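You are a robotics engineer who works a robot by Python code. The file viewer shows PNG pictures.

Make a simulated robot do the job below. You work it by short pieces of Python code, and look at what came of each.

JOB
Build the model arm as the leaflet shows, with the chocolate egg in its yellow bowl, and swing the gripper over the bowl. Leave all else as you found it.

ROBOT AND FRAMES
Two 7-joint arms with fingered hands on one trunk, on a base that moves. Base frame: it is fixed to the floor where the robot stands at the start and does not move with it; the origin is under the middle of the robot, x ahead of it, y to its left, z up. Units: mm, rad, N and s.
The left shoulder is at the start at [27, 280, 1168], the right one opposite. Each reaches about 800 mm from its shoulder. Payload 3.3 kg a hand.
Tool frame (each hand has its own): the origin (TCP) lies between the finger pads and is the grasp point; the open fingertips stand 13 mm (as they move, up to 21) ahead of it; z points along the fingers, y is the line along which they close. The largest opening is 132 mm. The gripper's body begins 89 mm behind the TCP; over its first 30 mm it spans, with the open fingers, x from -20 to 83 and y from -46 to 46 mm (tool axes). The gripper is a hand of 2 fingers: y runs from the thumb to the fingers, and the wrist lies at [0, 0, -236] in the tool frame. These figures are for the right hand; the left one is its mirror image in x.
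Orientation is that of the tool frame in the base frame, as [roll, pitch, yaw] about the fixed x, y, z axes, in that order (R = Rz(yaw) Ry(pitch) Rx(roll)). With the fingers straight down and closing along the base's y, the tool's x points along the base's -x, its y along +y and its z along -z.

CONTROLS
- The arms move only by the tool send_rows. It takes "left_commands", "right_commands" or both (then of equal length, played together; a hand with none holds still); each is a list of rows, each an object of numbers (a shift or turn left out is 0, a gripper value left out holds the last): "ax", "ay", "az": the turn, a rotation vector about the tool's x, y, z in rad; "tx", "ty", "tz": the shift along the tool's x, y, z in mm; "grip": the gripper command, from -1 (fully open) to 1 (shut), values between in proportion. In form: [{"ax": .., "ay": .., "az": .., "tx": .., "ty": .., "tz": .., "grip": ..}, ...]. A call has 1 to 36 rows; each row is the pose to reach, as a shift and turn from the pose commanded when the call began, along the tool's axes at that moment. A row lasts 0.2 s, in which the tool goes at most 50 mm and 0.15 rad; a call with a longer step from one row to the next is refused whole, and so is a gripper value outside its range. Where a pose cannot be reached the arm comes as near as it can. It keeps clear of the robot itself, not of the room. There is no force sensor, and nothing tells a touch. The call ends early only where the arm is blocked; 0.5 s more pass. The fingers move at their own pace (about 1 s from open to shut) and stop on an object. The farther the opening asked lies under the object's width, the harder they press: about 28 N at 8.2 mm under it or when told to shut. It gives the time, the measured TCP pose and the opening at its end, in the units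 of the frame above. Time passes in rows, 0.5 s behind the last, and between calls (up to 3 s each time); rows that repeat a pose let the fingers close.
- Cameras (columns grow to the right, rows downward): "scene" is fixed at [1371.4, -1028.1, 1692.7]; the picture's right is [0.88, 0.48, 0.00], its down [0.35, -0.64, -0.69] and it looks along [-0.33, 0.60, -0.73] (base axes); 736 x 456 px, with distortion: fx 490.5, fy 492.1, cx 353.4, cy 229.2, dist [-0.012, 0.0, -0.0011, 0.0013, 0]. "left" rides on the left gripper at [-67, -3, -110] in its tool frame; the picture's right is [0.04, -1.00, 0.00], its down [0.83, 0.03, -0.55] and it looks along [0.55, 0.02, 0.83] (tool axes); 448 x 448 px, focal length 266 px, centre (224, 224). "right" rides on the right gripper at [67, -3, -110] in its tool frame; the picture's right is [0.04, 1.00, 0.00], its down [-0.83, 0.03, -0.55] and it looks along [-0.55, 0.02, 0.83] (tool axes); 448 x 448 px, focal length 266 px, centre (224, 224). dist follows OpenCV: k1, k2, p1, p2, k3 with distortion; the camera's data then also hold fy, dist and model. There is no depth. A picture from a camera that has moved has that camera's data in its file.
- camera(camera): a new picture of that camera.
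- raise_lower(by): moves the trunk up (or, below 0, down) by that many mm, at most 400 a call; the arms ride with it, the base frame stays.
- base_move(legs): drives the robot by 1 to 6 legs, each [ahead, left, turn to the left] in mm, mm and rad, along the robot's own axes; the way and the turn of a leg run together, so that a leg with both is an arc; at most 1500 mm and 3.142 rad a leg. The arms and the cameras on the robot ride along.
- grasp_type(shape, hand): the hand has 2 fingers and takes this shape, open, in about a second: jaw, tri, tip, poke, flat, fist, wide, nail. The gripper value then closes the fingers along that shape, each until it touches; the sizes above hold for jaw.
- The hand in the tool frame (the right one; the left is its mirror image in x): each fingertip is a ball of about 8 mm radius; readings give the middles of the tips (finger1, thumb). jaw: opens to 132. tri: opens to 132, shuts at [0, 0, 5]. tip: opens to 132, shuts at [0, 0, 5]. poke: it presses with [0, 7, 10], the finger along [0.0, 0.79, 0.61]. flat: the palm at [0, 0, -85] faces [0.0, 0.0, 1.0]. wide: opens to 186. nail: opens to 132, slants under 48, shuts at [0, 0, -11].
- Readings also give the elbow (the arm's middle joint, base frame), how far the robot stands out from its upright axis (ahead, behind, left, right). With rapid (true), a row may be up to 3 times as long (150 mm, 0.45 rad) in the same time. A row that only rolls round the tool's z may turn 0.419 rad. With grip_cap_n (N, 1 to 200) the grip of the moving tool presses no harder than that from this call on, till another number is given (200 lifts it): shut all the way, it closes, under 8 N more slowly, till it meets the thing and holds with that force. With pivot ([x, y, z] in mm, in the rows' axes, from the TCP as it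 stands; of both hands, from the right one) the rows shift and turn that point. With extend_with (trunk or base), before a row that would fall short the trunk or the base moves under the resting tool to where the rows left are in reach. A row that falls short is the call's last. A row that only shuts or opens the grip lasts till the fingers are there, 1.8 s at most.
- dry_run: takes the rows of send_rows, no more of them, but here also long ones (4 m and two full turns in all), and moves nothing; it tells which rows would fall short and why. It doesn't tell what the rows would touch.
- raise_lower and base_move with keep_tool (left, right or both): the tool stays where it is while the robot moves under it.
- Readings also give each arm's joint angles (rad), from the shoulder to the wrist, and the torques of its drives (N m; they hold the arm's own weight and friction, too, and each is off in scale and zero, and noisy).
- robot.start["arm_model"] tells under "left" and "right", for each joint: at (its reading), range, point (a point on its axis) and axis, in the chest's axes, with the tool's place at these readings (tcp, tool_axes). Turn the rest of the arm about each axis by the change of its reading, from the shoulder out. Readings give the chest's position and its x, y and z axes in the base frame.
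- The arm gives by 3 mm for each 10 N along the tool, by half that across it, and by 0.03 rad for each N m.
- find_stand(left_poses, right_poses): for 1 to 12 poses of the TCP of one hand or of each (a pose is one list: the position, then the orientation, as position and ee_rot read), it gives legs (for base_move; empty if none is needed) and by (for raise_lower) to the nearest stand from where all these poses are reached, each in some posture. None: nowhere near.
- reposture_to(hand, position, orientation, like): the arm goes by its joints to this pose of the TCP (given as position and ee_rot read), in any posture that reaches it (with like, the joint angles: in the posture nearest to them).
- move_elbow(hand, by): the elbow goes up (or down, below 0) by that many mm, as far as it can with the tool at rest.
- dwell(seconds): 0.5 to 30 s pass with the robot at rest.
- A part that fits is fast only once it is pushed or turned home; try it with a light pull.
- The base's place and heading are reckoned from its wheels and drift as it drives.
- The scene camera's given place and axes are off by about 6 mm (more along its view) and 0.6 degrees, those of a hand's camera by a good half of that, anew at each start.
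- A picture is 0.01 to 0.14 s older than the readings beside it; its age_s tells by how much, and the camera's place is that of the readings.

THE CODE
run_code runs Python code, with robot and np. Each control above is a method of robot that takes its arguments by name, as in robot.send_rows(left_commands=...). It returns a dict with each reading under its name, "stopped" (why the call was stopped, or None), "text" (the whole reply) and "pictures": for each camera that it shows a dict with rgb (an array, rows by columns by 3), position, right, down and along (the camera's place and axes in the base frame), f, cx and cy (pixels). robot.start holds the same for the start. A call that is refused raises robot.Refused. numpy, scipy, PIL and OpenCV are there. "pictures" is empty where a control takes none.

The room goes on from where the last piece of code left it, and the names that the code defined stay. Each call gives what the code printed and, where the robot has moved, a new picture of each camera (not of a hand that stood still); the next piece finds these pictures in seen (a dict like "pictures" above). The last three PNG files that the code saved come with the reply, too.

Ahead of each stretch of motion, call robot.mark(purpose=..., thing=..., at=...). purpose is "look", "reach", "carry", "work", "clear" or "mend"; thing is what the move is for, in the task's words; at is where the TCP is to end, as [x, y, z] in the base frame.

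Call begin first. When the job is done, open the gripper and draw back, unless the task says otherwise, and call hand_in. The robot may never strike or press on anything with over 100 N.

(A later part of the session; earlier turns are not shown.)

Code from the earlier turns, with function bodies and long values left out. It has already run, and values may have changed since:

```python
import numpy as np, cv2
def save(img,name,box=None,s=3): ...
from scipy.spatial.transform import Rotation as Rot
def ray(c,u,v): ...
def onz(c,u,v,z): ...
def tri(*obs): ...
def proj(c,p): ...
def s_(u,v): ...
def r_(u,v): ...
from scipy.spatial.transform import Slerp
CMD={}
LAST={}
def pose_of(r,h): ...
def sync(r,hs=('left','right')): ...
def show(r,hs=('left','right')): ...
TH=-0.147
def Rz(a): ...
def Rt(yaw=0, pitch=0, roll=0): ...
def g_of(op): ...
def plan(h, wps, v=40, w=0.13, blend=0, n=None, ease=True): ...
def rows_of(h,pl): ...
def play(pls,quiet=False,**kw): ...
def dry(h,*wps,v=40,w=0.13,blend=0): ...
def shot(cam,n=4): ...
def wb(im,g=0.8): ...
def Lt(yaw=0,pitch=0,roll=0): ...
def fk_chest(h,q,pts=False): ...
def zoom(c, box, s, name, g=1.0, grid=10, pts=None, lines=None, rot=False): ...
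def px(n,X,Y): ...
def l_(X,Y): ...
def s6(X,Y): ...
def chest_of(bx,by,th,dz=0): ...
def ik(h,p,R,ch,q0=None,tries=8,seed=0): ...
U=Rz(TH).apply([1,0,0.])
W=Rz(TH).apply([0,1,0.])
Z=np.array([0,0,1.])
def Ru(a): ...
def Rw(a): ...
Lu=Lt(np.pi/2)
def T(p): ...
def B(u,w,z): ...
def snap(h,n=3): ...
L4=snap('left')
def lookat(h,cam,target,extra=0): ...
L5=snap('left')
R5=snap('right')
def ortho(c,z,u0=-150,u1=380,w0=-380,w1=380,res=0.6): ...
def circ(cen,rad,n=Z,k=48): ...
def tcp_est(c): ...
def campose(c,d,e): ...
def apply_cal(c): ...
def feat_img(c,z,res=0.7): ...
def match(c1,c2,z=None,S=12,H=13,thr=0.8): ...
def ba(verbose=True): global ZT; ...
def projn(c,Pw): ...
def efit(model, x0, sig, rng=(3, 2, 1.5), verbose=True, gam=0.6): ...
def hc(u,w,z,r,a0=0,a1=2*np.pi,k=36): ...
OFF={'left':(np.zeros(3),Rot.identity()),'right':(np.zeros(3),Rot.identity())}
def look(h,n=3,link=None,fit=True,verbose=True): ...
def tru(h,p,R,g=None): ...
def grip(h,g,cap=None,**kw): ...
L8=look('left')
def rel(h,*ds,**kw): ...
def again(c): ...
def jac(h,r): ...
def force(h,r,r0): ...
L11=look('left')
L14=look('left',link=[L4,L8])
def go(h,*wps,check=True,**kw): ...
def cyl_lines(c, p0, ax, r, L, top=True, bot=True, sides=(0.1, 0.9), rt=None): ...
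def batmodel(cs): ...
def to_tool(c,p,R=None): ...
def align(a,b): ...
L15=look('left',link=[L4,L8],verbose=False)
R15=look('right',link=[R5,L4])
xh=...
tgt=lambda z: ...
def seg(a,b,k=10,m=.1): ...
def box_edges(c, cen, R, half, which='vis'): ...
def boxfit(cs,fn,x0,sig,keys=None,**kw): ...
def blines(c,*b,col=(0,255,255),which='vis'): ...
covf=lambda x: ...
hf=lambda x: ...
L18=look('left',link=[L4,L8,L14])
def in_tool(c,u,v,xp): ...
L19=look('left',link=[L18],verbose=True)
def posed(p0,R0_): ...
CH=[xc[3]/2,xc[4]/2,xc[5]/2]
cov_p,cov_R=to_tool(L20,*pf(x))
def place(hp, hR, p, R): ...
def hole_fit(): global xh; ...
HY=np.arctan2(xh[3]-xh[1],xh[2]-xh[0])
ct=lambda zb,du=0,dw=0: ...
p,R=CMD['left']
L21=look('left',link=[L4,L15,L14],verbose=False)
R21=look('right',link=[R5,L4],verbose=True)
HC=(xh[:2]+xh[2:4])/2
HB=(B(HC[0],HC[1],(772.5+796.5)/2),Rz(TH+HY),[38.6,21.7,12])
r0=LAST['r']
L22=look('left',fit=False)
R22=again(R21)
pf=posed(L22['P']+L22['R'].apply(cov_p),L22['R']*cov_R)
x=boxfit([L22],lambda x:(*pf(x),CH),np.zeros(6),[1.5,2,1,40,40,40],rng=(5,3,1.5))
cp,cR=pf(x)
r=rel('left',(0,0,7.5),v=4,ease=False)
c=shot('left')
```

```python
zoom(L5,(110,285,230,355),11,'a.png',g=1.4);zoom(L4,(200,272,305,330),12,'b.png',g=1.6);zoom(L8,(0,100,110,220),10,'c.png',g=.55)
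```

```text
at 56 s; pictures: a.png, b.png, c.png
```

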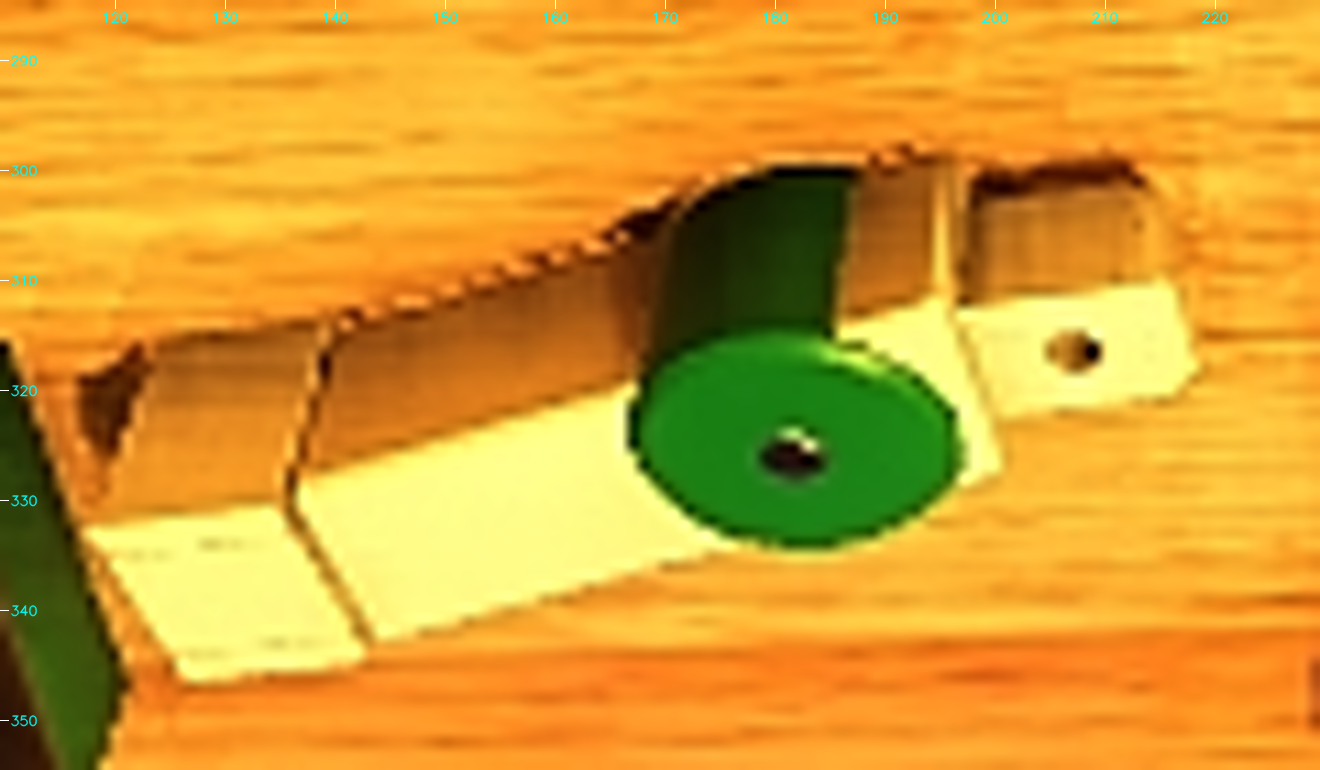

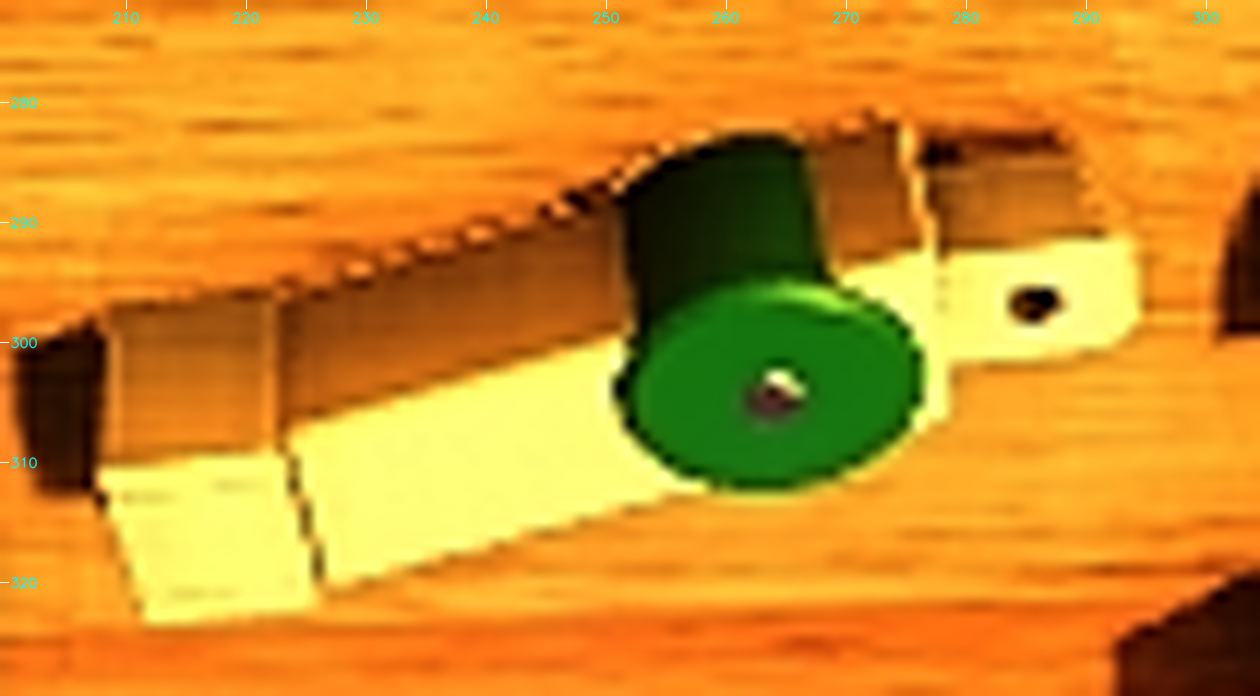

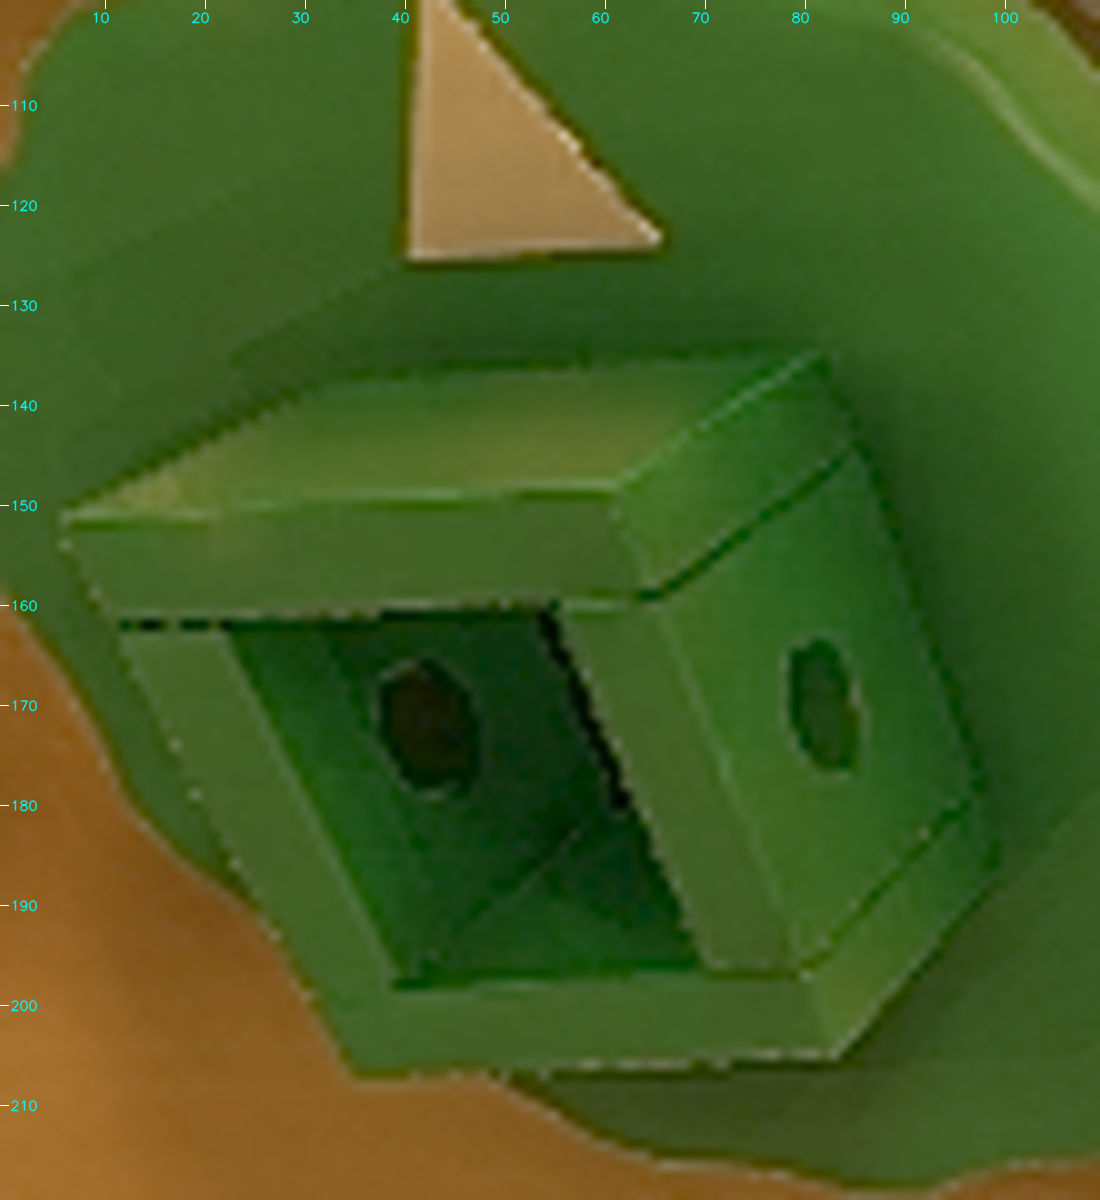

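```python
cp_={'top_near':((82,527),(98,467),(L18,295.5,126.3)),'top_far':((182,684),(143,623),(L18,296,168.3)),'blk_near':((285,508),(283,450),(L18,345.5,120.3)),'blk_far':((368,660),(322,603),(L18,337.5,165.3)),
'beam_near':((295,485),(290,433),(L18,347.5,117.5)),'beam_far':((372,641),(326,586),(L18,339.5,161.5)),'disc':((792,452),(775,393),(L11,12,62)),'base_near':((945,298),(925,250)),'base_far':((1003,470),(950,420)),
'ten_near':((1165,281),(1115,237)),'ten_far':((1180,397),(1110,352)),'hole':((1075,351),(1035,303),(L11,78,25.5))}
CP={}
for k,v in cp_.items():
    a=tri(px('a',*v[0]),px('b',*v[1]),*v[2:]);CP[k]=a[0];print(k,T(a[0]),a[1])
sk=[(60,515),(612,485),(837,1058),(350,1078)];si=[(220,625),(552,605),(705,968),(393,987)]
print([T(onz(*px('c',*p),835.5)) for p in sk]);print([T(onz(*px('c',*p),835.5)) for p in si])
skf=lambda x:(B(x[0],x[1],x[5]-x[6]/2),Rz(TH+x[2]),[x[3]/2,x[4]/2,x[6]/2])
xs=boxfit([L8,L15,R15,L21],skf,[14,1,.01,34,31,835.5,24],[2,2,.04,2,2,2,2],rng=(4,2,1.5))
zoom(L21,(0,135,110,240),8,'a.png',g=.55,lines=blines(L21,*skf(xs)));zoom(R15,(165,170,225,225),13,'b.png',g=.55,lines=blines(R15,*skf(xs)));zoom(L11,(0,0,140,110),7,'c.png',g=1.5)
```

```text
top_near [238.4 132.8 787.1] [0.2, 0.4, 0.2]
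top_far [269.2 137.  787.9] [0.4, 0.3, 0.2]
blk_near [236.5 157.1 786.3] [0.4, 0.1, 0.4]
blk_far [267.  160.9 787.1] [0.1, 0.1, 0.0]
beam_near [236.  158.  784.1] [0.1, 0.1, 0.1]
beam_far [264.9 161.6 786. ] [0.0, 0.1, 0.1]
disc [227.9 219.3 787.4] [0.1, 0.5, 0.6]
base_near [209.9 238.4 780.3] [0.0, 0.0]
base_far [237.8 242.8 783.6] [0.2, 0.2]
ten_near [214.1 263.4 775.5] [0.1, 0.1]
ten_far [233.1 264.1 777.5] [0.1, 0.1]
hole [218.8 252.7 781.3] [0.1, 0.2, 0.2]
[array([ -1.6, -12.3, 835.5]), array([ -1.8,  14.9, 835.5]), array([ 30.2,  14.9, 835.5]), array([ 30.1, -12.2, 835.5])]
[array([  4.2,  -7.2, 835.5]), array([  4. ,   9.6, 835.5]), array([ 24.3,   9.8, 835.5]), array([ 24.6,  -7.4, 835.5])]
fit [14.24, 1.3, 0.01, 31.51, 27.56, 835.79, 23.46] med res 0.25
at 56 s; pictures: a.png, b.png, c.png
```

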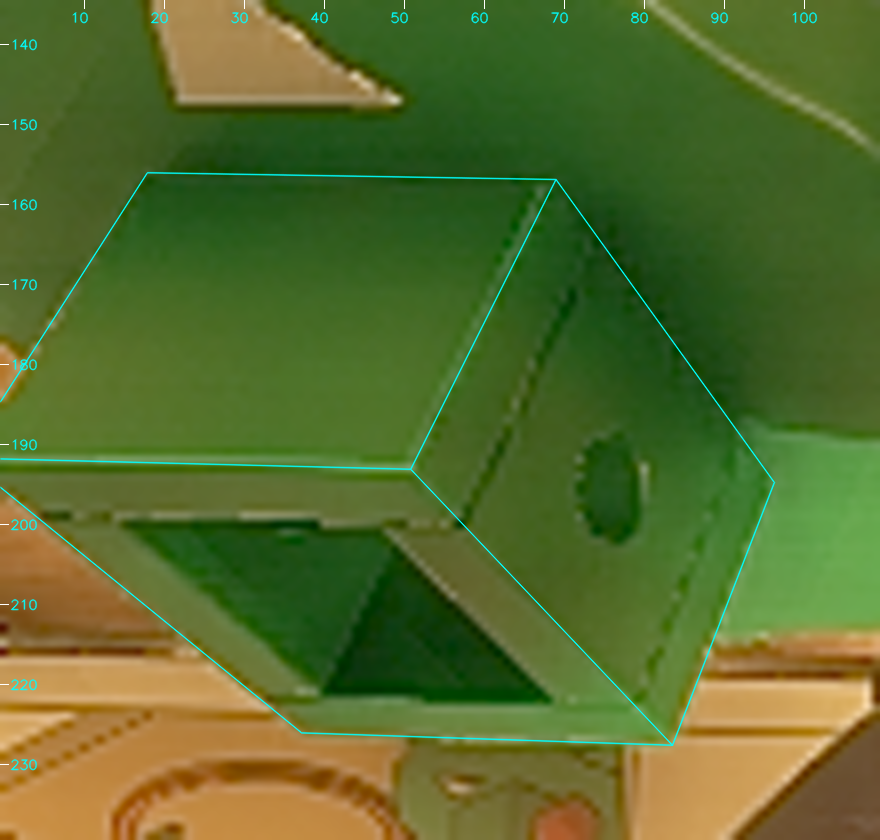

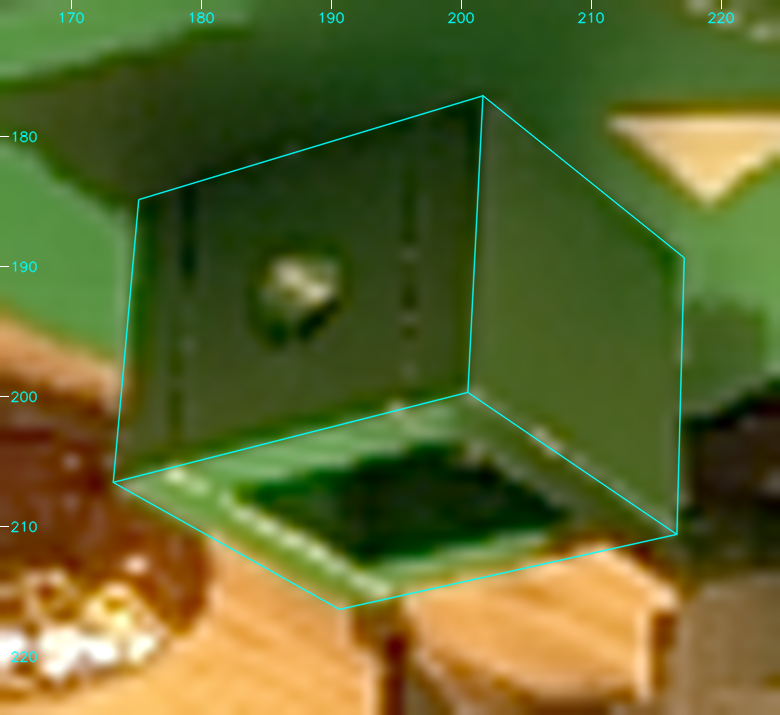

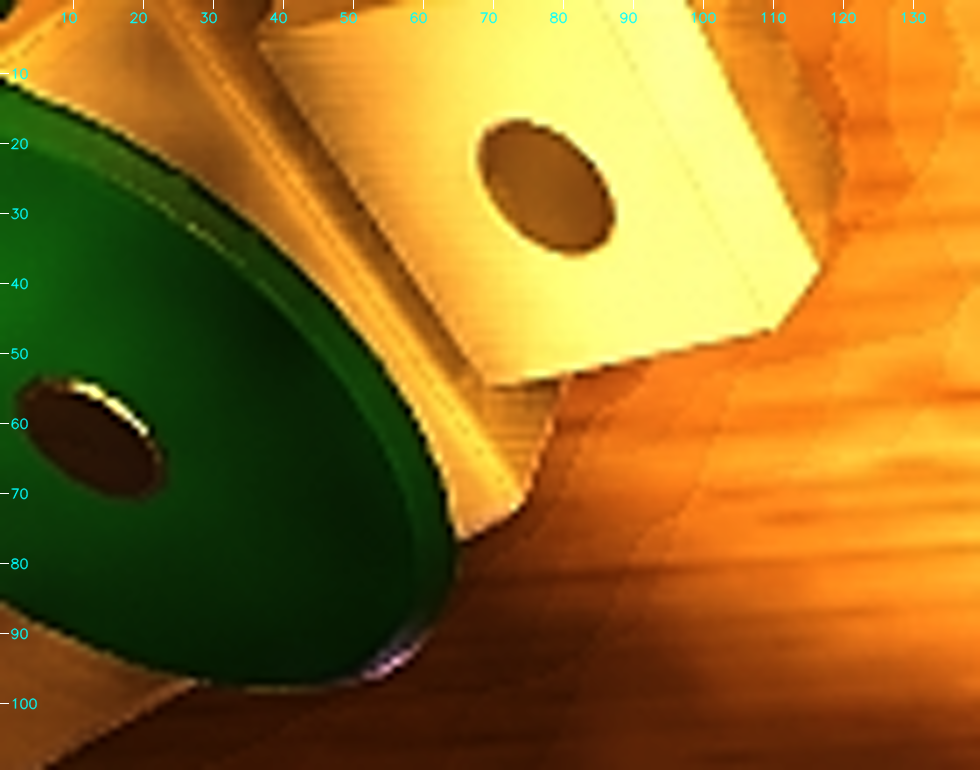

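```python
r=LAST['r'];x,y,t=r['robot x, y, heading']
# column frame: x back, y lateral (to the left when mounted), z up along the tenon
def colR(yaw): return Rz(TH+yaw)*Rot.from_euler('x',np.pi/2)
col_R=colR(.11);print(col_R.as_matrix().round(2))
col_p=B(220.1,241.2,773.4)
for k,p in CP.items(): print(k,col_R.inv().apply(p-col_p))
gp=(CP['beam_near']+CP['beam_far'])/2;gp=col_R.inv().apply(gp-col_p);print(gp)
beam_ang=0.27
for dz in (0,-90):
  ch=chest_of(x,y,t,dz)
  for a,pt in ((0,0),(0,.1),(.15,0),(.15,.1)):
    Rg=Rz(.11+beam_ang)*Rw(-pt)*Ru(a)*Lu
    pg=col_p+col_R.apply([13.5,0,52])-Rg.apply([0,0,4.6])
    q,e,el=ik('left',pg,Rg,ch,q0=[1.5,.05,-2.3,.5,-1.1,.7,2.5],tries=1)
    hp,hR=Rg.inv().apply(col_p-pg),Rg.inv()*col_R
    pi_,Ri=place(hp,hR,B(xs[0],xs[1],xs[5]),Rz(TH+xs[2]))
    q2,e2,el2=ik('left',pi_,Ri,ch,q0=[1.2,.8,-1.6,1.9,-.4,.3,2.4],tries=1)
    print(dz,a,pt,round(e,1),q.round(2).tolist(),'|',round(e2,1),q2.round(2).tolist(),T(el2))
```

```text
[[ 1.  0. -0.]
 [-0.  0. -1.]
 [ 0.  1.  0.]]
top_near [  6.3  13.7 109.7]
top_far [ 37.4  14.5 108.9]
blk_near [ 7.1 12.9 85.4]
blk_far [37.8 13.7 85. ]
beam_near [ 6.7 10.7 84.5]
beam_far [35.8 12.6 84.1]
disc [ 5.3 14.  22.6]
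base_near [-10.4   6.9   1.7]
base_far [17.8 10.2  0.4]
ten_near [ -3.6   2.1 -22.7]
ten_far [ 15.4   4.1 -21.4]
hole [ -0.    7.9 -11.6]
[21.2 11.6 84.3]
0 0 0 1.0 [1.53, 0.15, -2.56, 0.39, -0.95, 0.84, 2.75] | 0.0 [0.53, 0.98, -1.11, 1.73, -0.12, 0.67, 2.62] [-129.3  432.8 1008. ]
0 0 0.1 0.0 [1.52, 0.28, -1.99, 0.53, -1.2, 0.25, 2.52] | 0.0 [0.46, 1.01, -1.09, 1.84, -0.05, 0.53, 2.62] [-142.4  442.6 1008.9]
0 0.15 0 16.8 [1.54, 0.09, -2.56, 0.41, -1.06, 0.74, 2.73] | 0.0 [0.53, 0.98, -0.92, 1.8, -0.43, 0.55, 2.58] [-127.3  434.3 1011.9]
0 0.15 0.1 4.3 [1.52, 0.06, -2.56, 0.39, -1.08, 0.68, 2.76] | 0.0 [0.53, 1.05, -1.02, 1.91, -0.25, 0.41, 2.66] [-133.6  447.1 1023.6]
-90 0 0 0.0 [1.76, 0.19, -2.51, 0.54, -1.16, 0.84, 2.64] | 0.0 [0.45, 1.05, -0.76, 1.99, -0.31, 0.52, 2.77] [-139.6  451.7  934.5]
-90 0 0.1 0.0 [1.73, 0.35, -1.97, 0.71, -1.37, 0.26, 2.56] | 0.0 [0.42, 1.1, -0.8, 2.1, -0.19, 0.38, 2.79] [-148.2  462.1  943.2]
-90 0.15 0 13.8 [1.74, 0.1, -2.56, 0.49, -1.25, 0.81, 2.62] | 0.0 [0.53, 1.03, -0.65, 2.02, -0.56, 0.45, 2.81] [-127.8  447.6  940.5]
-90 0.15 0.1 0.6 [1.73, 0.06, -2.56, 0.47, -1.26, 0.75, 2.65] | 0.0 [0.45, 1.07, -0.61, 2.13, -0.5, 0.3, 2.86] [-140.2  456.2  941.3]
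at 56 s; pictures: none, as the robot has not moved
```

```python
OFF['left']=(np.array([-1.,1.2,-.8]),Rot.from_rotvec([.002,.002,.002]))
Rg=Rz(.11+beam_ang)*Rw(-.1)*Ru(0.0)*Lu
pg=col_p+col_R.apply([13.5,0,52])-Rg.apply([0,0,4.6]);pre=pg+Z*55
p,R=CMD['left']
wps=[(p+Z*40,R,g_of(58)),tru('left',B(130,150,880),Rz(.55)*Lt(0,.25),g_of(55)),tru('left',B(205,185,850),Rz(1.35)*Lt(0,.1),g_of(52)),tru('left',pre,Rg,g_of(52))]
d=dry('left',*wps,tru('left',pg,Rg),blend=.7)
if 'every row' in d['text']:
    robot.mark(purpose='clear',thing='battery cover',at=(p+Z*40).tolist())
    r=go('left',(p-Z*1.5,R,g_of(57)),n=2,quiet=True)
    robot.mark(purpose='reach',thing='column',at=pg.tolist())
    r=go('left',*wps,v=40,w=.14,blend=.8)
    L23=look('left',link=[L4,L5,L11,L18])
    zoom(L23,(100,0,350,260),5,'a.png',g=1.2)
```

```text
every row is in reach
left fingertips at the last pose, as now bent (base frame): [[759.0, -375.0, 776.0], [707.0, -388.0, 772.0]]
left err [ 2.  -0.2  1.7] [-1.3 -1.9 -3.9] mrad
t 61.5 stopped None base [97.8, -510.1, -0.374]
left [735.0, -381.8, 835.0] [3.041, -0.005, 1.805] open 51.9 q [1.669, 0.321, -2.058, 0.675, -1.258, 0.307, 2.59] elbow [514.4, -303.8, 1173.1]
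left err [ 3.8 -1.8  2.8] [ 3.  -1.4 -0.8] mrad
matches 22; matches 17; matches 28; matches 16; ZT 759.4+-0.7 L [-3.6 -1.4 -3.6  4.4  4.6  3.9] [0.4 0.4 0.6 0.7 0.7 1. ] R [-4.  -0.7  1.8 -8.5 -7.3  6.7] [0.8 0.7 0.8 1.3 1.2 1.2]
med px 0.09 manual rms 0.29 e [[0.1, -0.5, -0.3, 0.5, 0.6, 0.3], [-0.0, 0.4, 0.1, 1.0, -0.1, 0.4], [-0.3, -0.2, -0.5, 0.4, 0.2, 0.7]]
left true TCP [241.7 190.2 834.5] off [-3.8  2.2 -2.3] [-4.4  1.1  0.9]
at 62 s; pictures: scene, left, a.png
```

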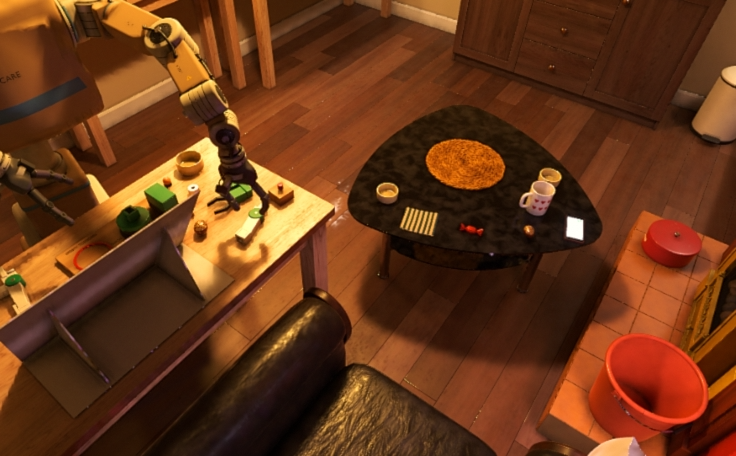

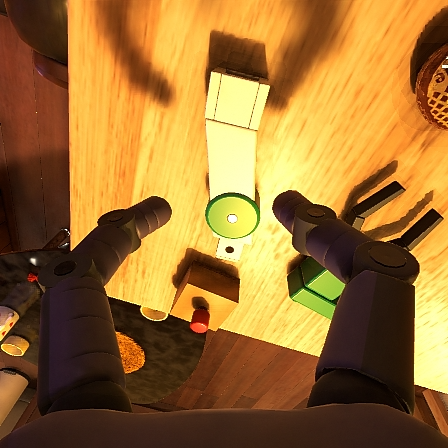

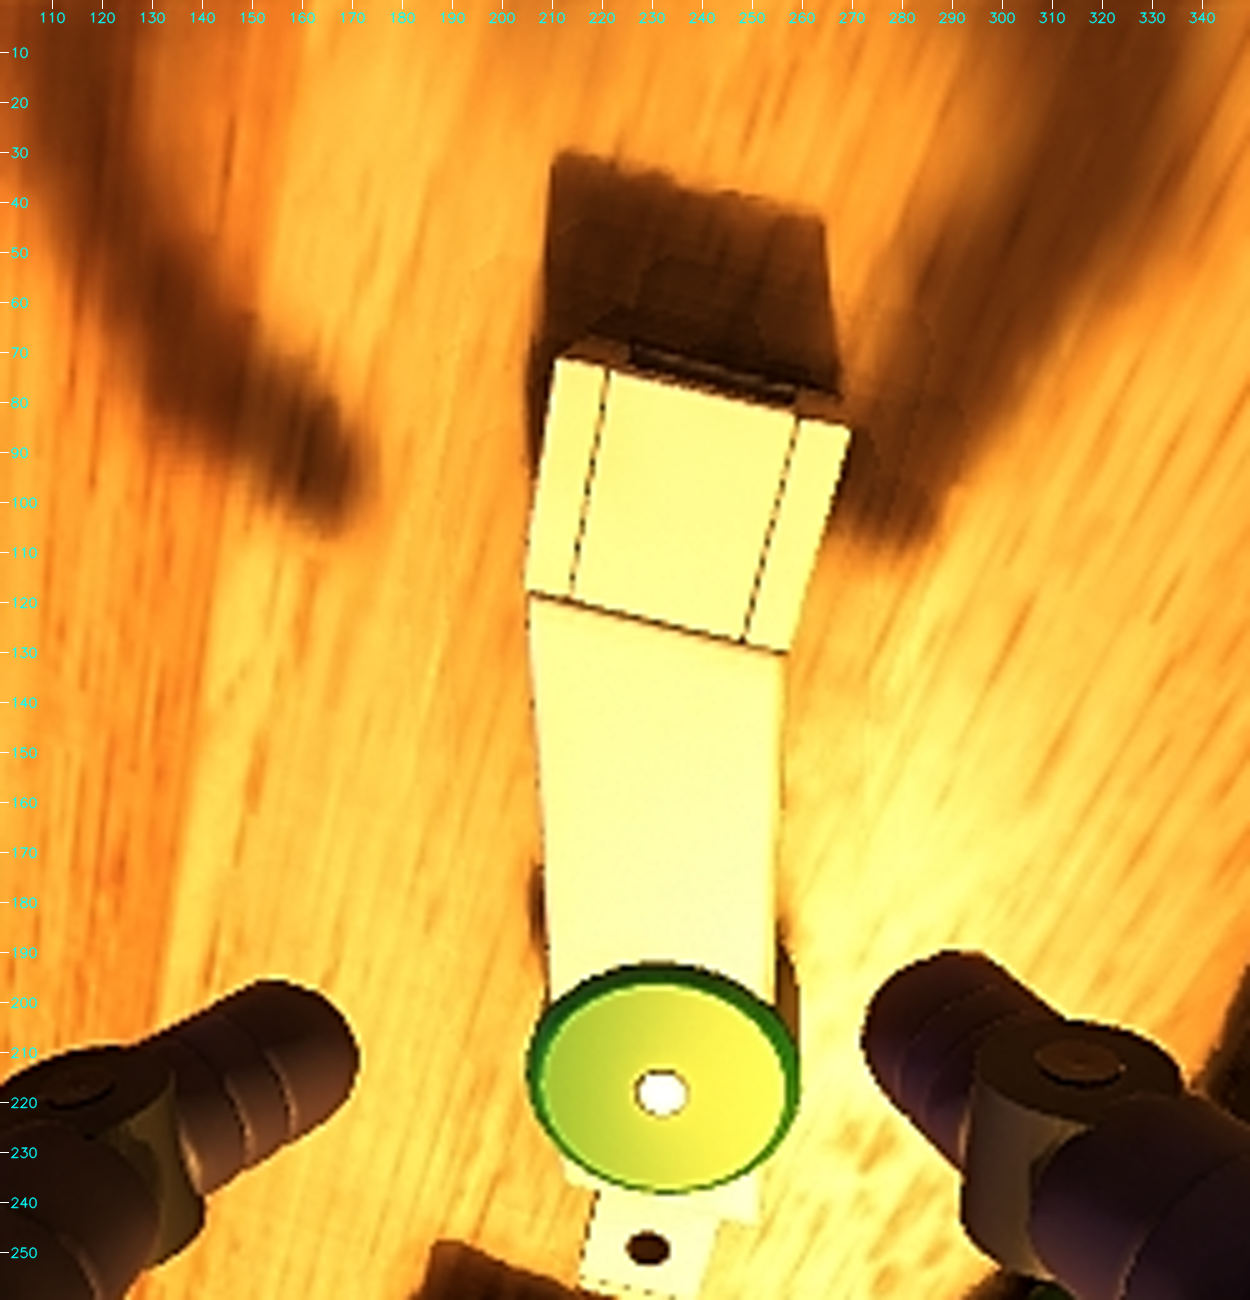

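```python
obs={'top_near':[(L23,269.5,85),(L18,295.5,126.3),(L19,331.5,161.8)][:2],'top_far':[(L23,210.3,70.8),(L18,296,168.3)],'blk_near':[(L23,257,130),(L18,345.5,120.3)],'blk_far':[(L23,204.6,117.5),(L18,337.5,165.3)],
'disc':[(L23,231.7,218.1),(L11,12,62),(L5,181.5,325.6)],'hole':[(L23,229.1,249.2),(L11,78,25.5),(L5,207.2,316.4)],'base_far':[(L23,211.5,235.7),(L11,75,71)],'ten_far':[(L23,215.3,256),(L11,110.3,46.7)]}
for k,v in obs.items():
    a=tri(*v);CP[k]=a[0];print(k,T(a[0]),a[1])
def colparts(p,R,s):
    # s: top block x0, hx, hy, z0, z1, beam angle, beam x at z=52, beam hx, beam hy
    f=lambda v:p+R.apply(v)
    return {'top':(f([s[0],0,(s[3]+s[4])/2]),R,[s[1],s[2],(s[4]-s[3])/2]),'beam':(f([s[6],0,58]),R*Rot.from_euler('y',s[5]),[s[7],s[8],22]),
            'ten':(f([0,0,-9.7]),R,[9.9,7.9,9.7]),'base':(f([0,0,4]),R,[15,12,4])}
def colmodel(x):
    p=B(x[0],x[1],x[2]);R=colR(x[3]);P_=colparts(p,R,x[4:]);out=[]
    for c,n,ks in COLK:
        E=box_edges(c,*P_[n],'all');out+=[(c,seg(*E[k])) for k in ks]
    hole=p+R.apply([0,7.9,-11.6])
    for c in (L23,L11): out.append((c,np.array(circ(hole,3.05,Z,16))))
    return out
COLK=[(c,'top',[(2,-1,1),(2,1,1),(0,1,1),(0,1,-1)]) for c in (L23,L18,L19)]+[(L18,'top',[(1,-1,1),(2,-1,-1)])]+[(c,'beam',[(2,-1,1),(2,1,1)]) for c in (L23,L18,L5,L4)]+[(L23,'ten',[(2,1,1)]),(L11,'ten',[(2,1,1)]),(L5,'ten',[(2,1,1),(2,-1,1)])]
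xo=efit(colmodel,[220.1,241.2,773.4,.11,22,15.5,13.6,85,109,.27,15,14.5,12],[1.5,1.5,1,.03,2,1,1,2,2,.04,2,1,1],rng=(4,2,1.5))
col_p=B(*xo[:3]);col_R=colR(xo[3]);CS=xo[4:]
def collines(c,p,R,col=(0,255,255)): return sum([blines(c,*b,col=col) for b in colparts(p,R,CS).values()],[])
for k,p in CP.items(): print(k,col_R.inv().apply(p-col_p))
zoom(L23,(170,50,300,275),6,'a.png',g=1.4,lines=collines(L23,col_p,col_R,(0,0,255)));zoom(L5,(110,285,230,355),9,'b.png',g=1.4,lines=collines(L5,col_p,col_R,(0,0,255)))
```

```text
top_near [239.3 133.5 786.7] [0.1, 0.1]
top_far [271.2 138.1 786.1] [0.1, 0.1]
blk_near [236.2 157.4 786.5] [0.1, 0.1]
blk_far [267.1 161.4 787.3] [0.0, 0.0]
disc [228.7 220.  787.3] [0.3, 0.3, 0.4]
hole [219.4 253.4 780.8] [0.1, 0.2, 0.2]
base_far [237.  243.5 783.9] [0.3, 0.3]
ten_far [227.8 263.9 781.9] [0.1, 0.1]
fit [220.92, 241.39, 773.53, 0.13, 20.29, 16.06, 13.49, 85.28, 108.88, 0.23, 13.73, 15.47, 10.96] med res 0.24
top_near [  4.5  13.2 109.3]
top_far [ 36.7  12.6 108.9]
blk_near [ 4.5 13.  85.3]
blk_far [35.6 13.8 85.2]
beam_near [ 4.3 10.6 84.6]
beam_far [33.5 12.5 84.8]
disc [ 5.  13.7 22.3]
base_near [-11.3   6.8   1.6]
base_far [16.2 10.4 -0. ]
ten_near [ -4.    2.  -22.7]
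ten_far [  9.7   8.4 -21.5]
hole [  0.1   7.3 -12.1]
at 62 s; pictures: a.png, b.png
```

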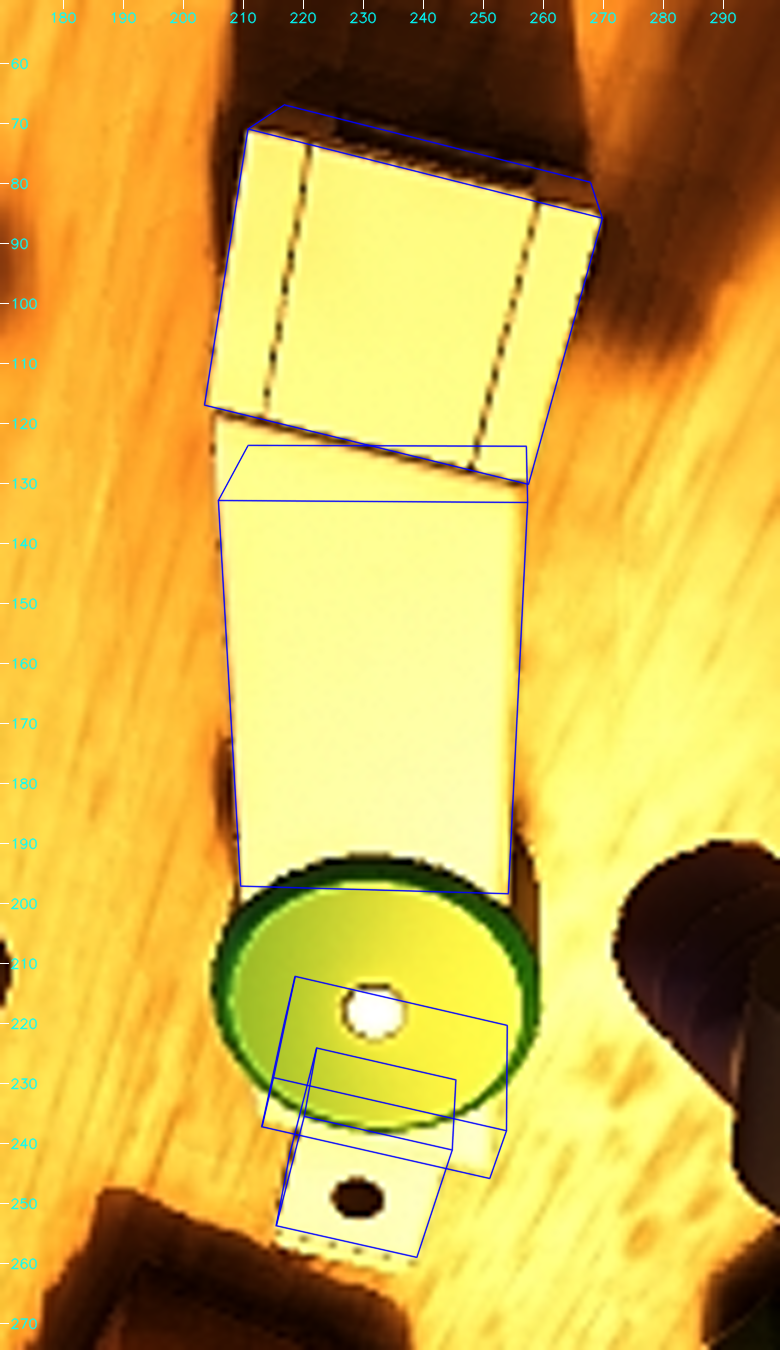

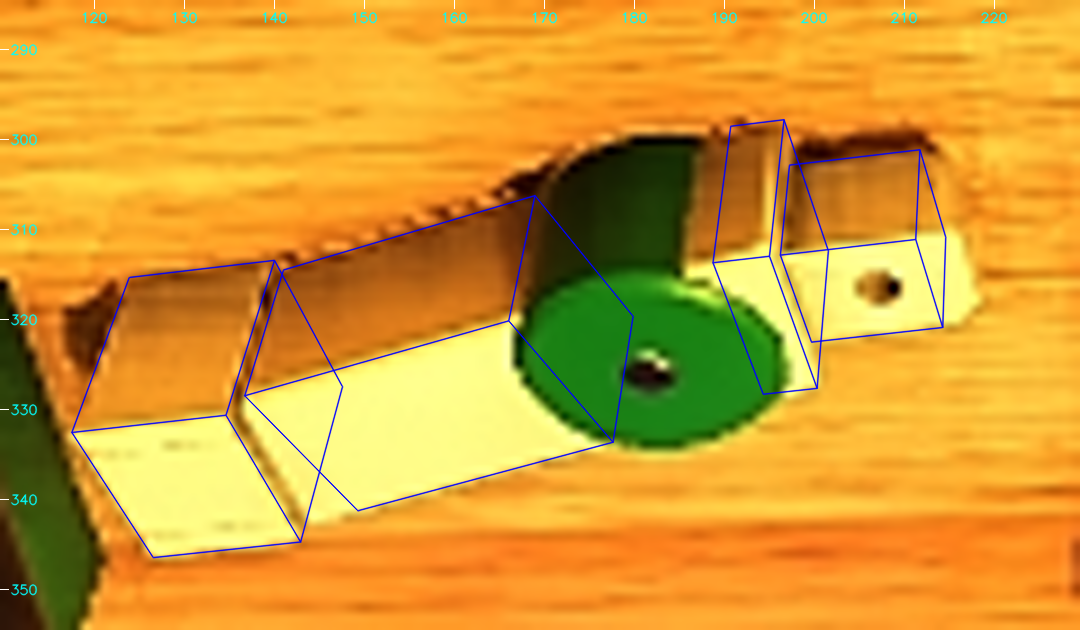

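```python
Rg=Rz(xo[3]+CS[5])*Rw(-.09)*Lu
pg=col_p+col_R.apply([12.5,1.3,53])-Rg.apply([0,0,4.6])
r=go('left',tru('left',pg+Z*25,Rg,g_of(48)),tru('left',pg,Rg,g_of(46)),v=18,blend=.5)
L24=look('left',link=[L23],verbose=False);print('ball mid in column frame',col_R.inv().apply(L24['P']+L24['R'].apply([0,0,4.6])-col_p))
zoom(L24,(120,40,330,330),4,'a.png',g=1.4,lines=collines(L24,col_p,col_R,(0,0,255)))
```

```text
t 63.7 stopped None base [97.8, -510.1, -0.374]
left [730.8, -381.1, 778.6] [3.052, 0.0, 1.78] open 46.4 q [1.538, 0.29, -2.072, 0.572, -1.155, 0.319, 2.546] elbow [514.8, -312.3, 1136.5]
left err [ 1.6 -1.4  1.5] [ 4.3 -0.7 -0.5] mrad
ball mid in column frame [10.7  1.  52.7]
at 64 s; pictures: scene, left, a.png
```

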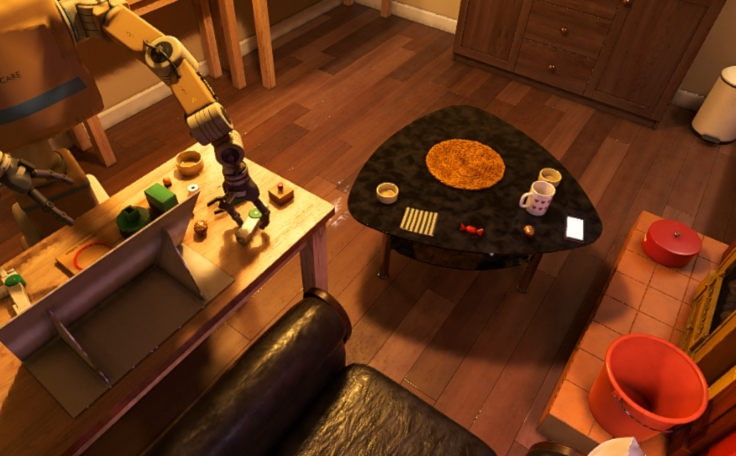

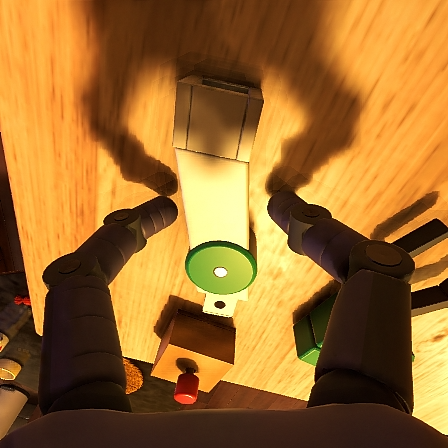

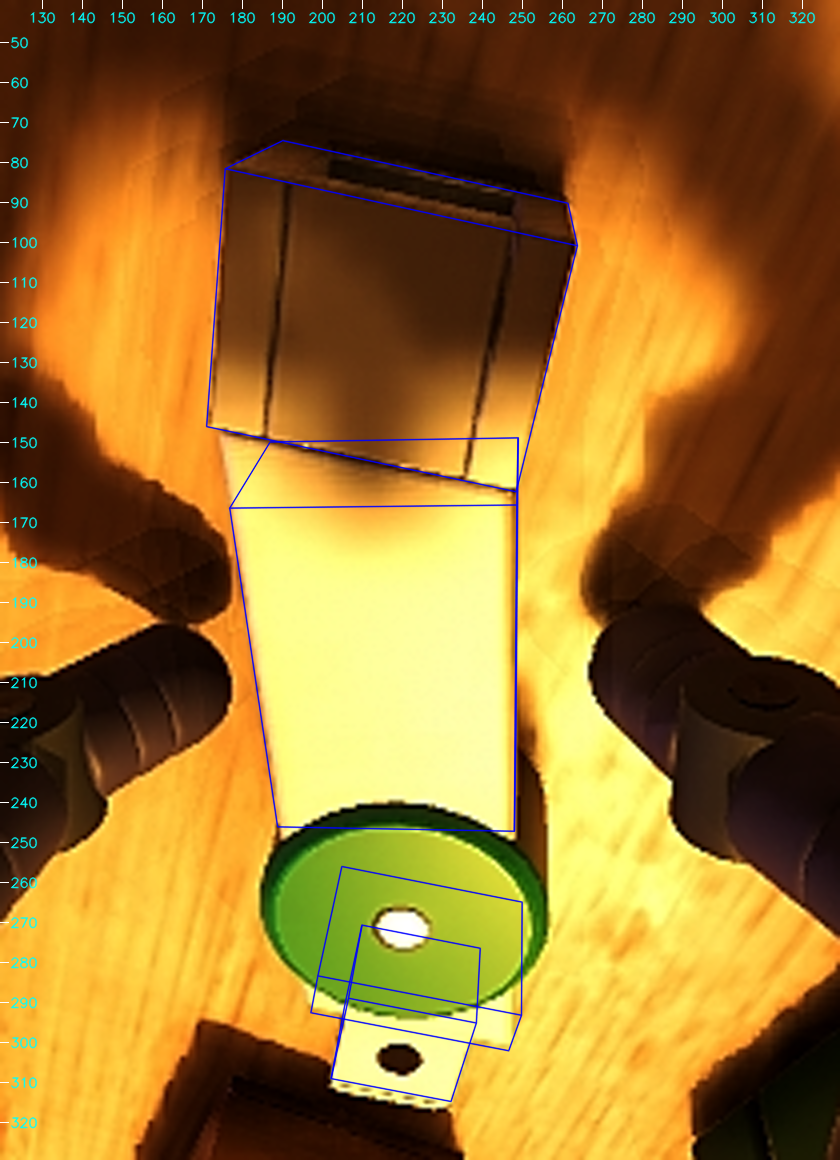

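```python
r=grip('left',1,25)
L25=look('left',link=[L24],verbose=False)
def colfit(cs,p0,R0_,sig=(1.5,1.5,1.5,30,30,30),rng=(4,2,1.5)):
    pf=posed(p0,R0_)
    def m(x):
        p,R=pf(x);P_=colparts(p,R,CS);out=[]
        for c in cs:
            if c['hand']=='left':
                for n,ks in (('top',[(2,-1,1),(2,1,1),(0,1,1),(0,1,-1),(0,-1,1)]),('beam',[(2,-1,1),(2,1,1)]),('ten',[(2,1,1),(2,-1,1)])):
                    E=box_edges(c,*P_[n],'all');out+=[(c,seg(*E[k]) if n!='ten' else seg(E[k][0],(E[k][0]+E[k][1])/2,6)) for k in ks]
                out.append((c,np.array(circ(p+R.apply([0,7.9,-11.6]),3.05,R.apply([0,1,0]),16))))
                out.append((c,np.array(circ(p+R.apply([5,14,22.3]),3.6,R.apply([0,1,0]),16))))
            else:
                for n in ('top','ten'):
                    out+=[(c,seg(*e)) for k,e in box_edges(c,*P_[n],'vis').items() if k[0]==2 or (n=='top' and k[2]==1)]
        return out
    x=efit(m,np.zeros(6),sig,rng=rng);return pf(x)
pa,Ra=colfit([L24],col_p,col_R)
pb,Rb_=colfit([L25],pa,Ra)
col_hp,col_hR=to_tool(L25,pb,Rb_)
zoom(L25,(120,40,330,330),4,'a.png',g=1.4,lines=collines(L25,pb,Rb_,(0,0,255)))
xs=boxfit([L8,L15,R15,L21],skf,xs,[2,2,.04,2,2,2,2])
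SOCK=(B(xs[0],xs[1],xs[5]),Rz(TH+xs[2]))
ci=lambda dz,du=0,dw=0:tru('left',*place(col_hp,col_hR,SOCK[0]+Z*dz+U*du+W*dw,SOCK[1]))
p,R=CMD['left'];Rf=ci(0)[1];sl=Slerp([0,1],Rot.concatenate([R,Rf]))
print(T(ci(0)[0]))
wps=[(p+Z*60-U*15,R),(B(150,170,905),sl(.4)),ci(75,30,60),ci(45),ci(32)]
d=dry('left',*wps,ci(-4),blend=.6)
```

```text
t 65.1 stopped None base [97.8, -510.1, -0.374]
left [730.6, -381.3, 778.3] [3.054, 0.0, 1.778] open 27.6 q [1.538, 0.29, -2.072, 0.572, -1.155, 0.319, 2.546] elbow [514.8, -312.3, 1136.5]
left err [ 1.4 -1.6  1.2] [ 3.9  1.3 -2.5] mrad
tips [[0.1, 20.8, 3.5], [0.4, -20.0, 4.0]]
fit [-0.25, -0.36, 0.47, -0.07, 20.95, -0.58] med res 0.27
fit [-0.39, -0.03, 0.1, -7.69, -20.2, -13.4] med res 0.33
fit [14.48, 1.92, 0.01, 31.5, 27.55, 835.64, 23.46] med res 0.25
[ 23.9   7.9 886.3]
every row is in reach
left fingertips at the last pose, as now bent (base frame): [[514.0, -537.0, 878.0], [474.0, -535.0, 888.0]]
at 65 s; pictures: scene, left, a.png
```

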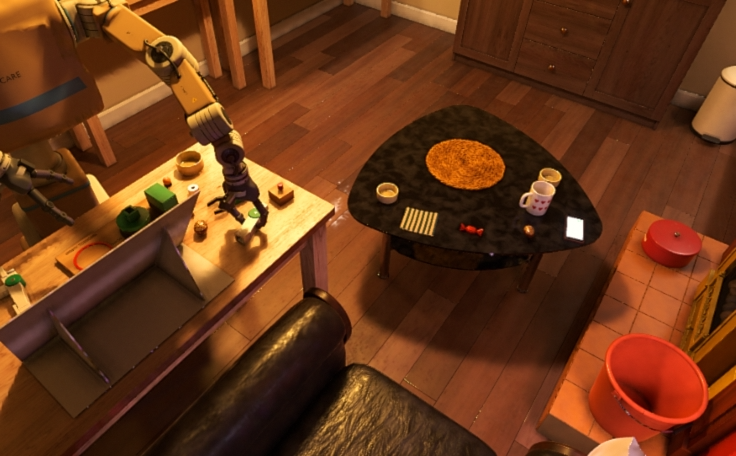

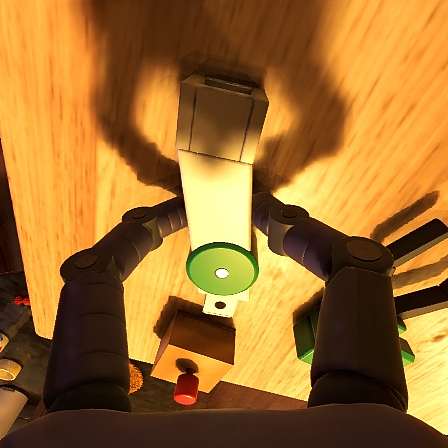

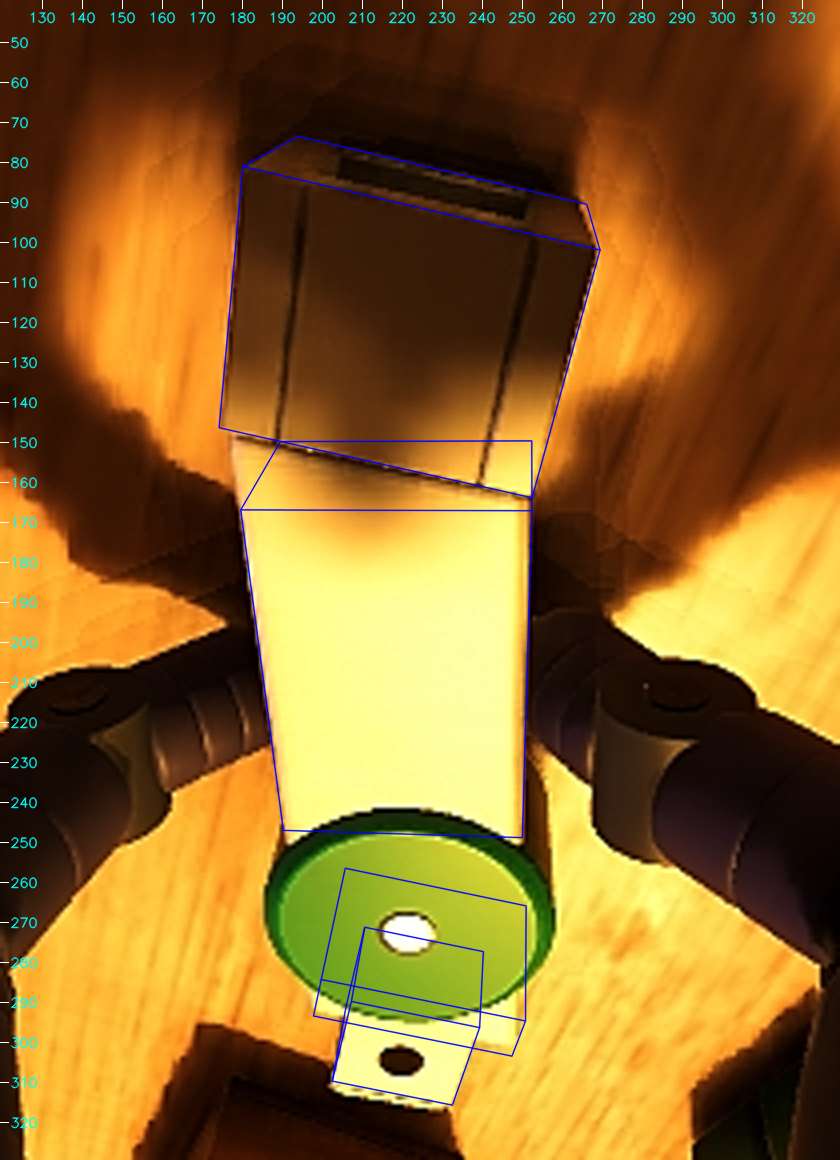

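```python
robot.mark(purpose='carry',thing='column',at=ci(0)[0].tolist())
wps=[(p+Z*60-U*15,R),(B(150,170,905),sl(.4)),ci(75,30,60),ci(48,0,5),ci(33)]
r=go('left',*wps,v=34,w=.12,blend=.7)
L26=look('left',link=[L4,L8,L21],verbose=True);R26=look('right',link=[R5,L4],verbose=False)
xs=boxfit([L8,L15,R15,L21],skf,xs,[2,2,.04,2,2,2,2]);SOCK=(B(xs[0],xs[1],xs[5]),Rz(TH+xs[2]))
pa,Ra=L26['P']+L26['R'].apply(col_hp),L26['R']*col_hR
pb,Rb_=colfit([L26,R26],pa,Ra,sig=(1.5,1.5,1.5,25,25,25))
print('tenon tip rel socket',SOCK[1].inv().apply(pb+Rb_.apply([0,0,-23])-SOCK[0]),'rot',(SOCK[1].inv()*Rb_).as_rotvec()*1e3)
SI=(SOCK[0]-Z*1,SOCK[1],[10.3,8.4,1])
zoom(L26,(150,220,300,400),6,'a.png',g=.8,lines=collines(L26,pb,Rb_,(0,0,255))+blines(L26,*skf(xs)));zoom(R26,(130,170,260,350),7,'b.png',g=.7,lines=collines(R26,pb,Rb_,(0,0,255))+blines(R26,*skf(xs)))
```

```text
t 70.0 stopped None base [97.8, -510.1, -0.374]
left [494.5, -531.9, 919.6] [-1.684, 1.335, 2.986] open 27.5 q [0.857, 1.103, -1.607, 1.929, 0.255, 0.473, 2.749] elbow [423.0, -71.9, 1059.0]
left err [ 1.7 -1.2  0.3] [ 1.6 -4.4  1.5] mrad
matches 0; matches 0; matches 0; ZT 759.4+-0.7 L [-3.7 -1.2 -3.6  4.3  4.4  3.9] [0.3 0.3 0.6 0.7 0.6 1. ] R [-3.9 -0.7  1.7 -8.5 -7.4  6.6] [0.7 0.7 0.7 1.3 1.2 1.2]
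med px 0.09 manual rms 0.29 e [[0.2, -0.1, 0.1, -0.6, -0.0, -0.3], [0.2, 0.2, 0.0, -0.2, -0.7, 0.5], [0.0, 0.0, 0.0, 0.0, 0.0, 0.0]]
left true TCP [ 25.9   6.5 919.6] off [-1.7  1.7 -0.3] [-2.7  3.9 -1.4]
fit [14.5, 1.87, 0.01, 31.52, 27.55, 835.61, 23.43] med res 0.24
fit [0.25, 0.02, 0.08, 5.9, -0.94, 19.93] med res 0.26
tenon tip rel socket [0.7 0.4 8.7] rot [ 6.4 -6.1 23.8]
at 70 s; pictures: scene, left, a.png, b.png
```

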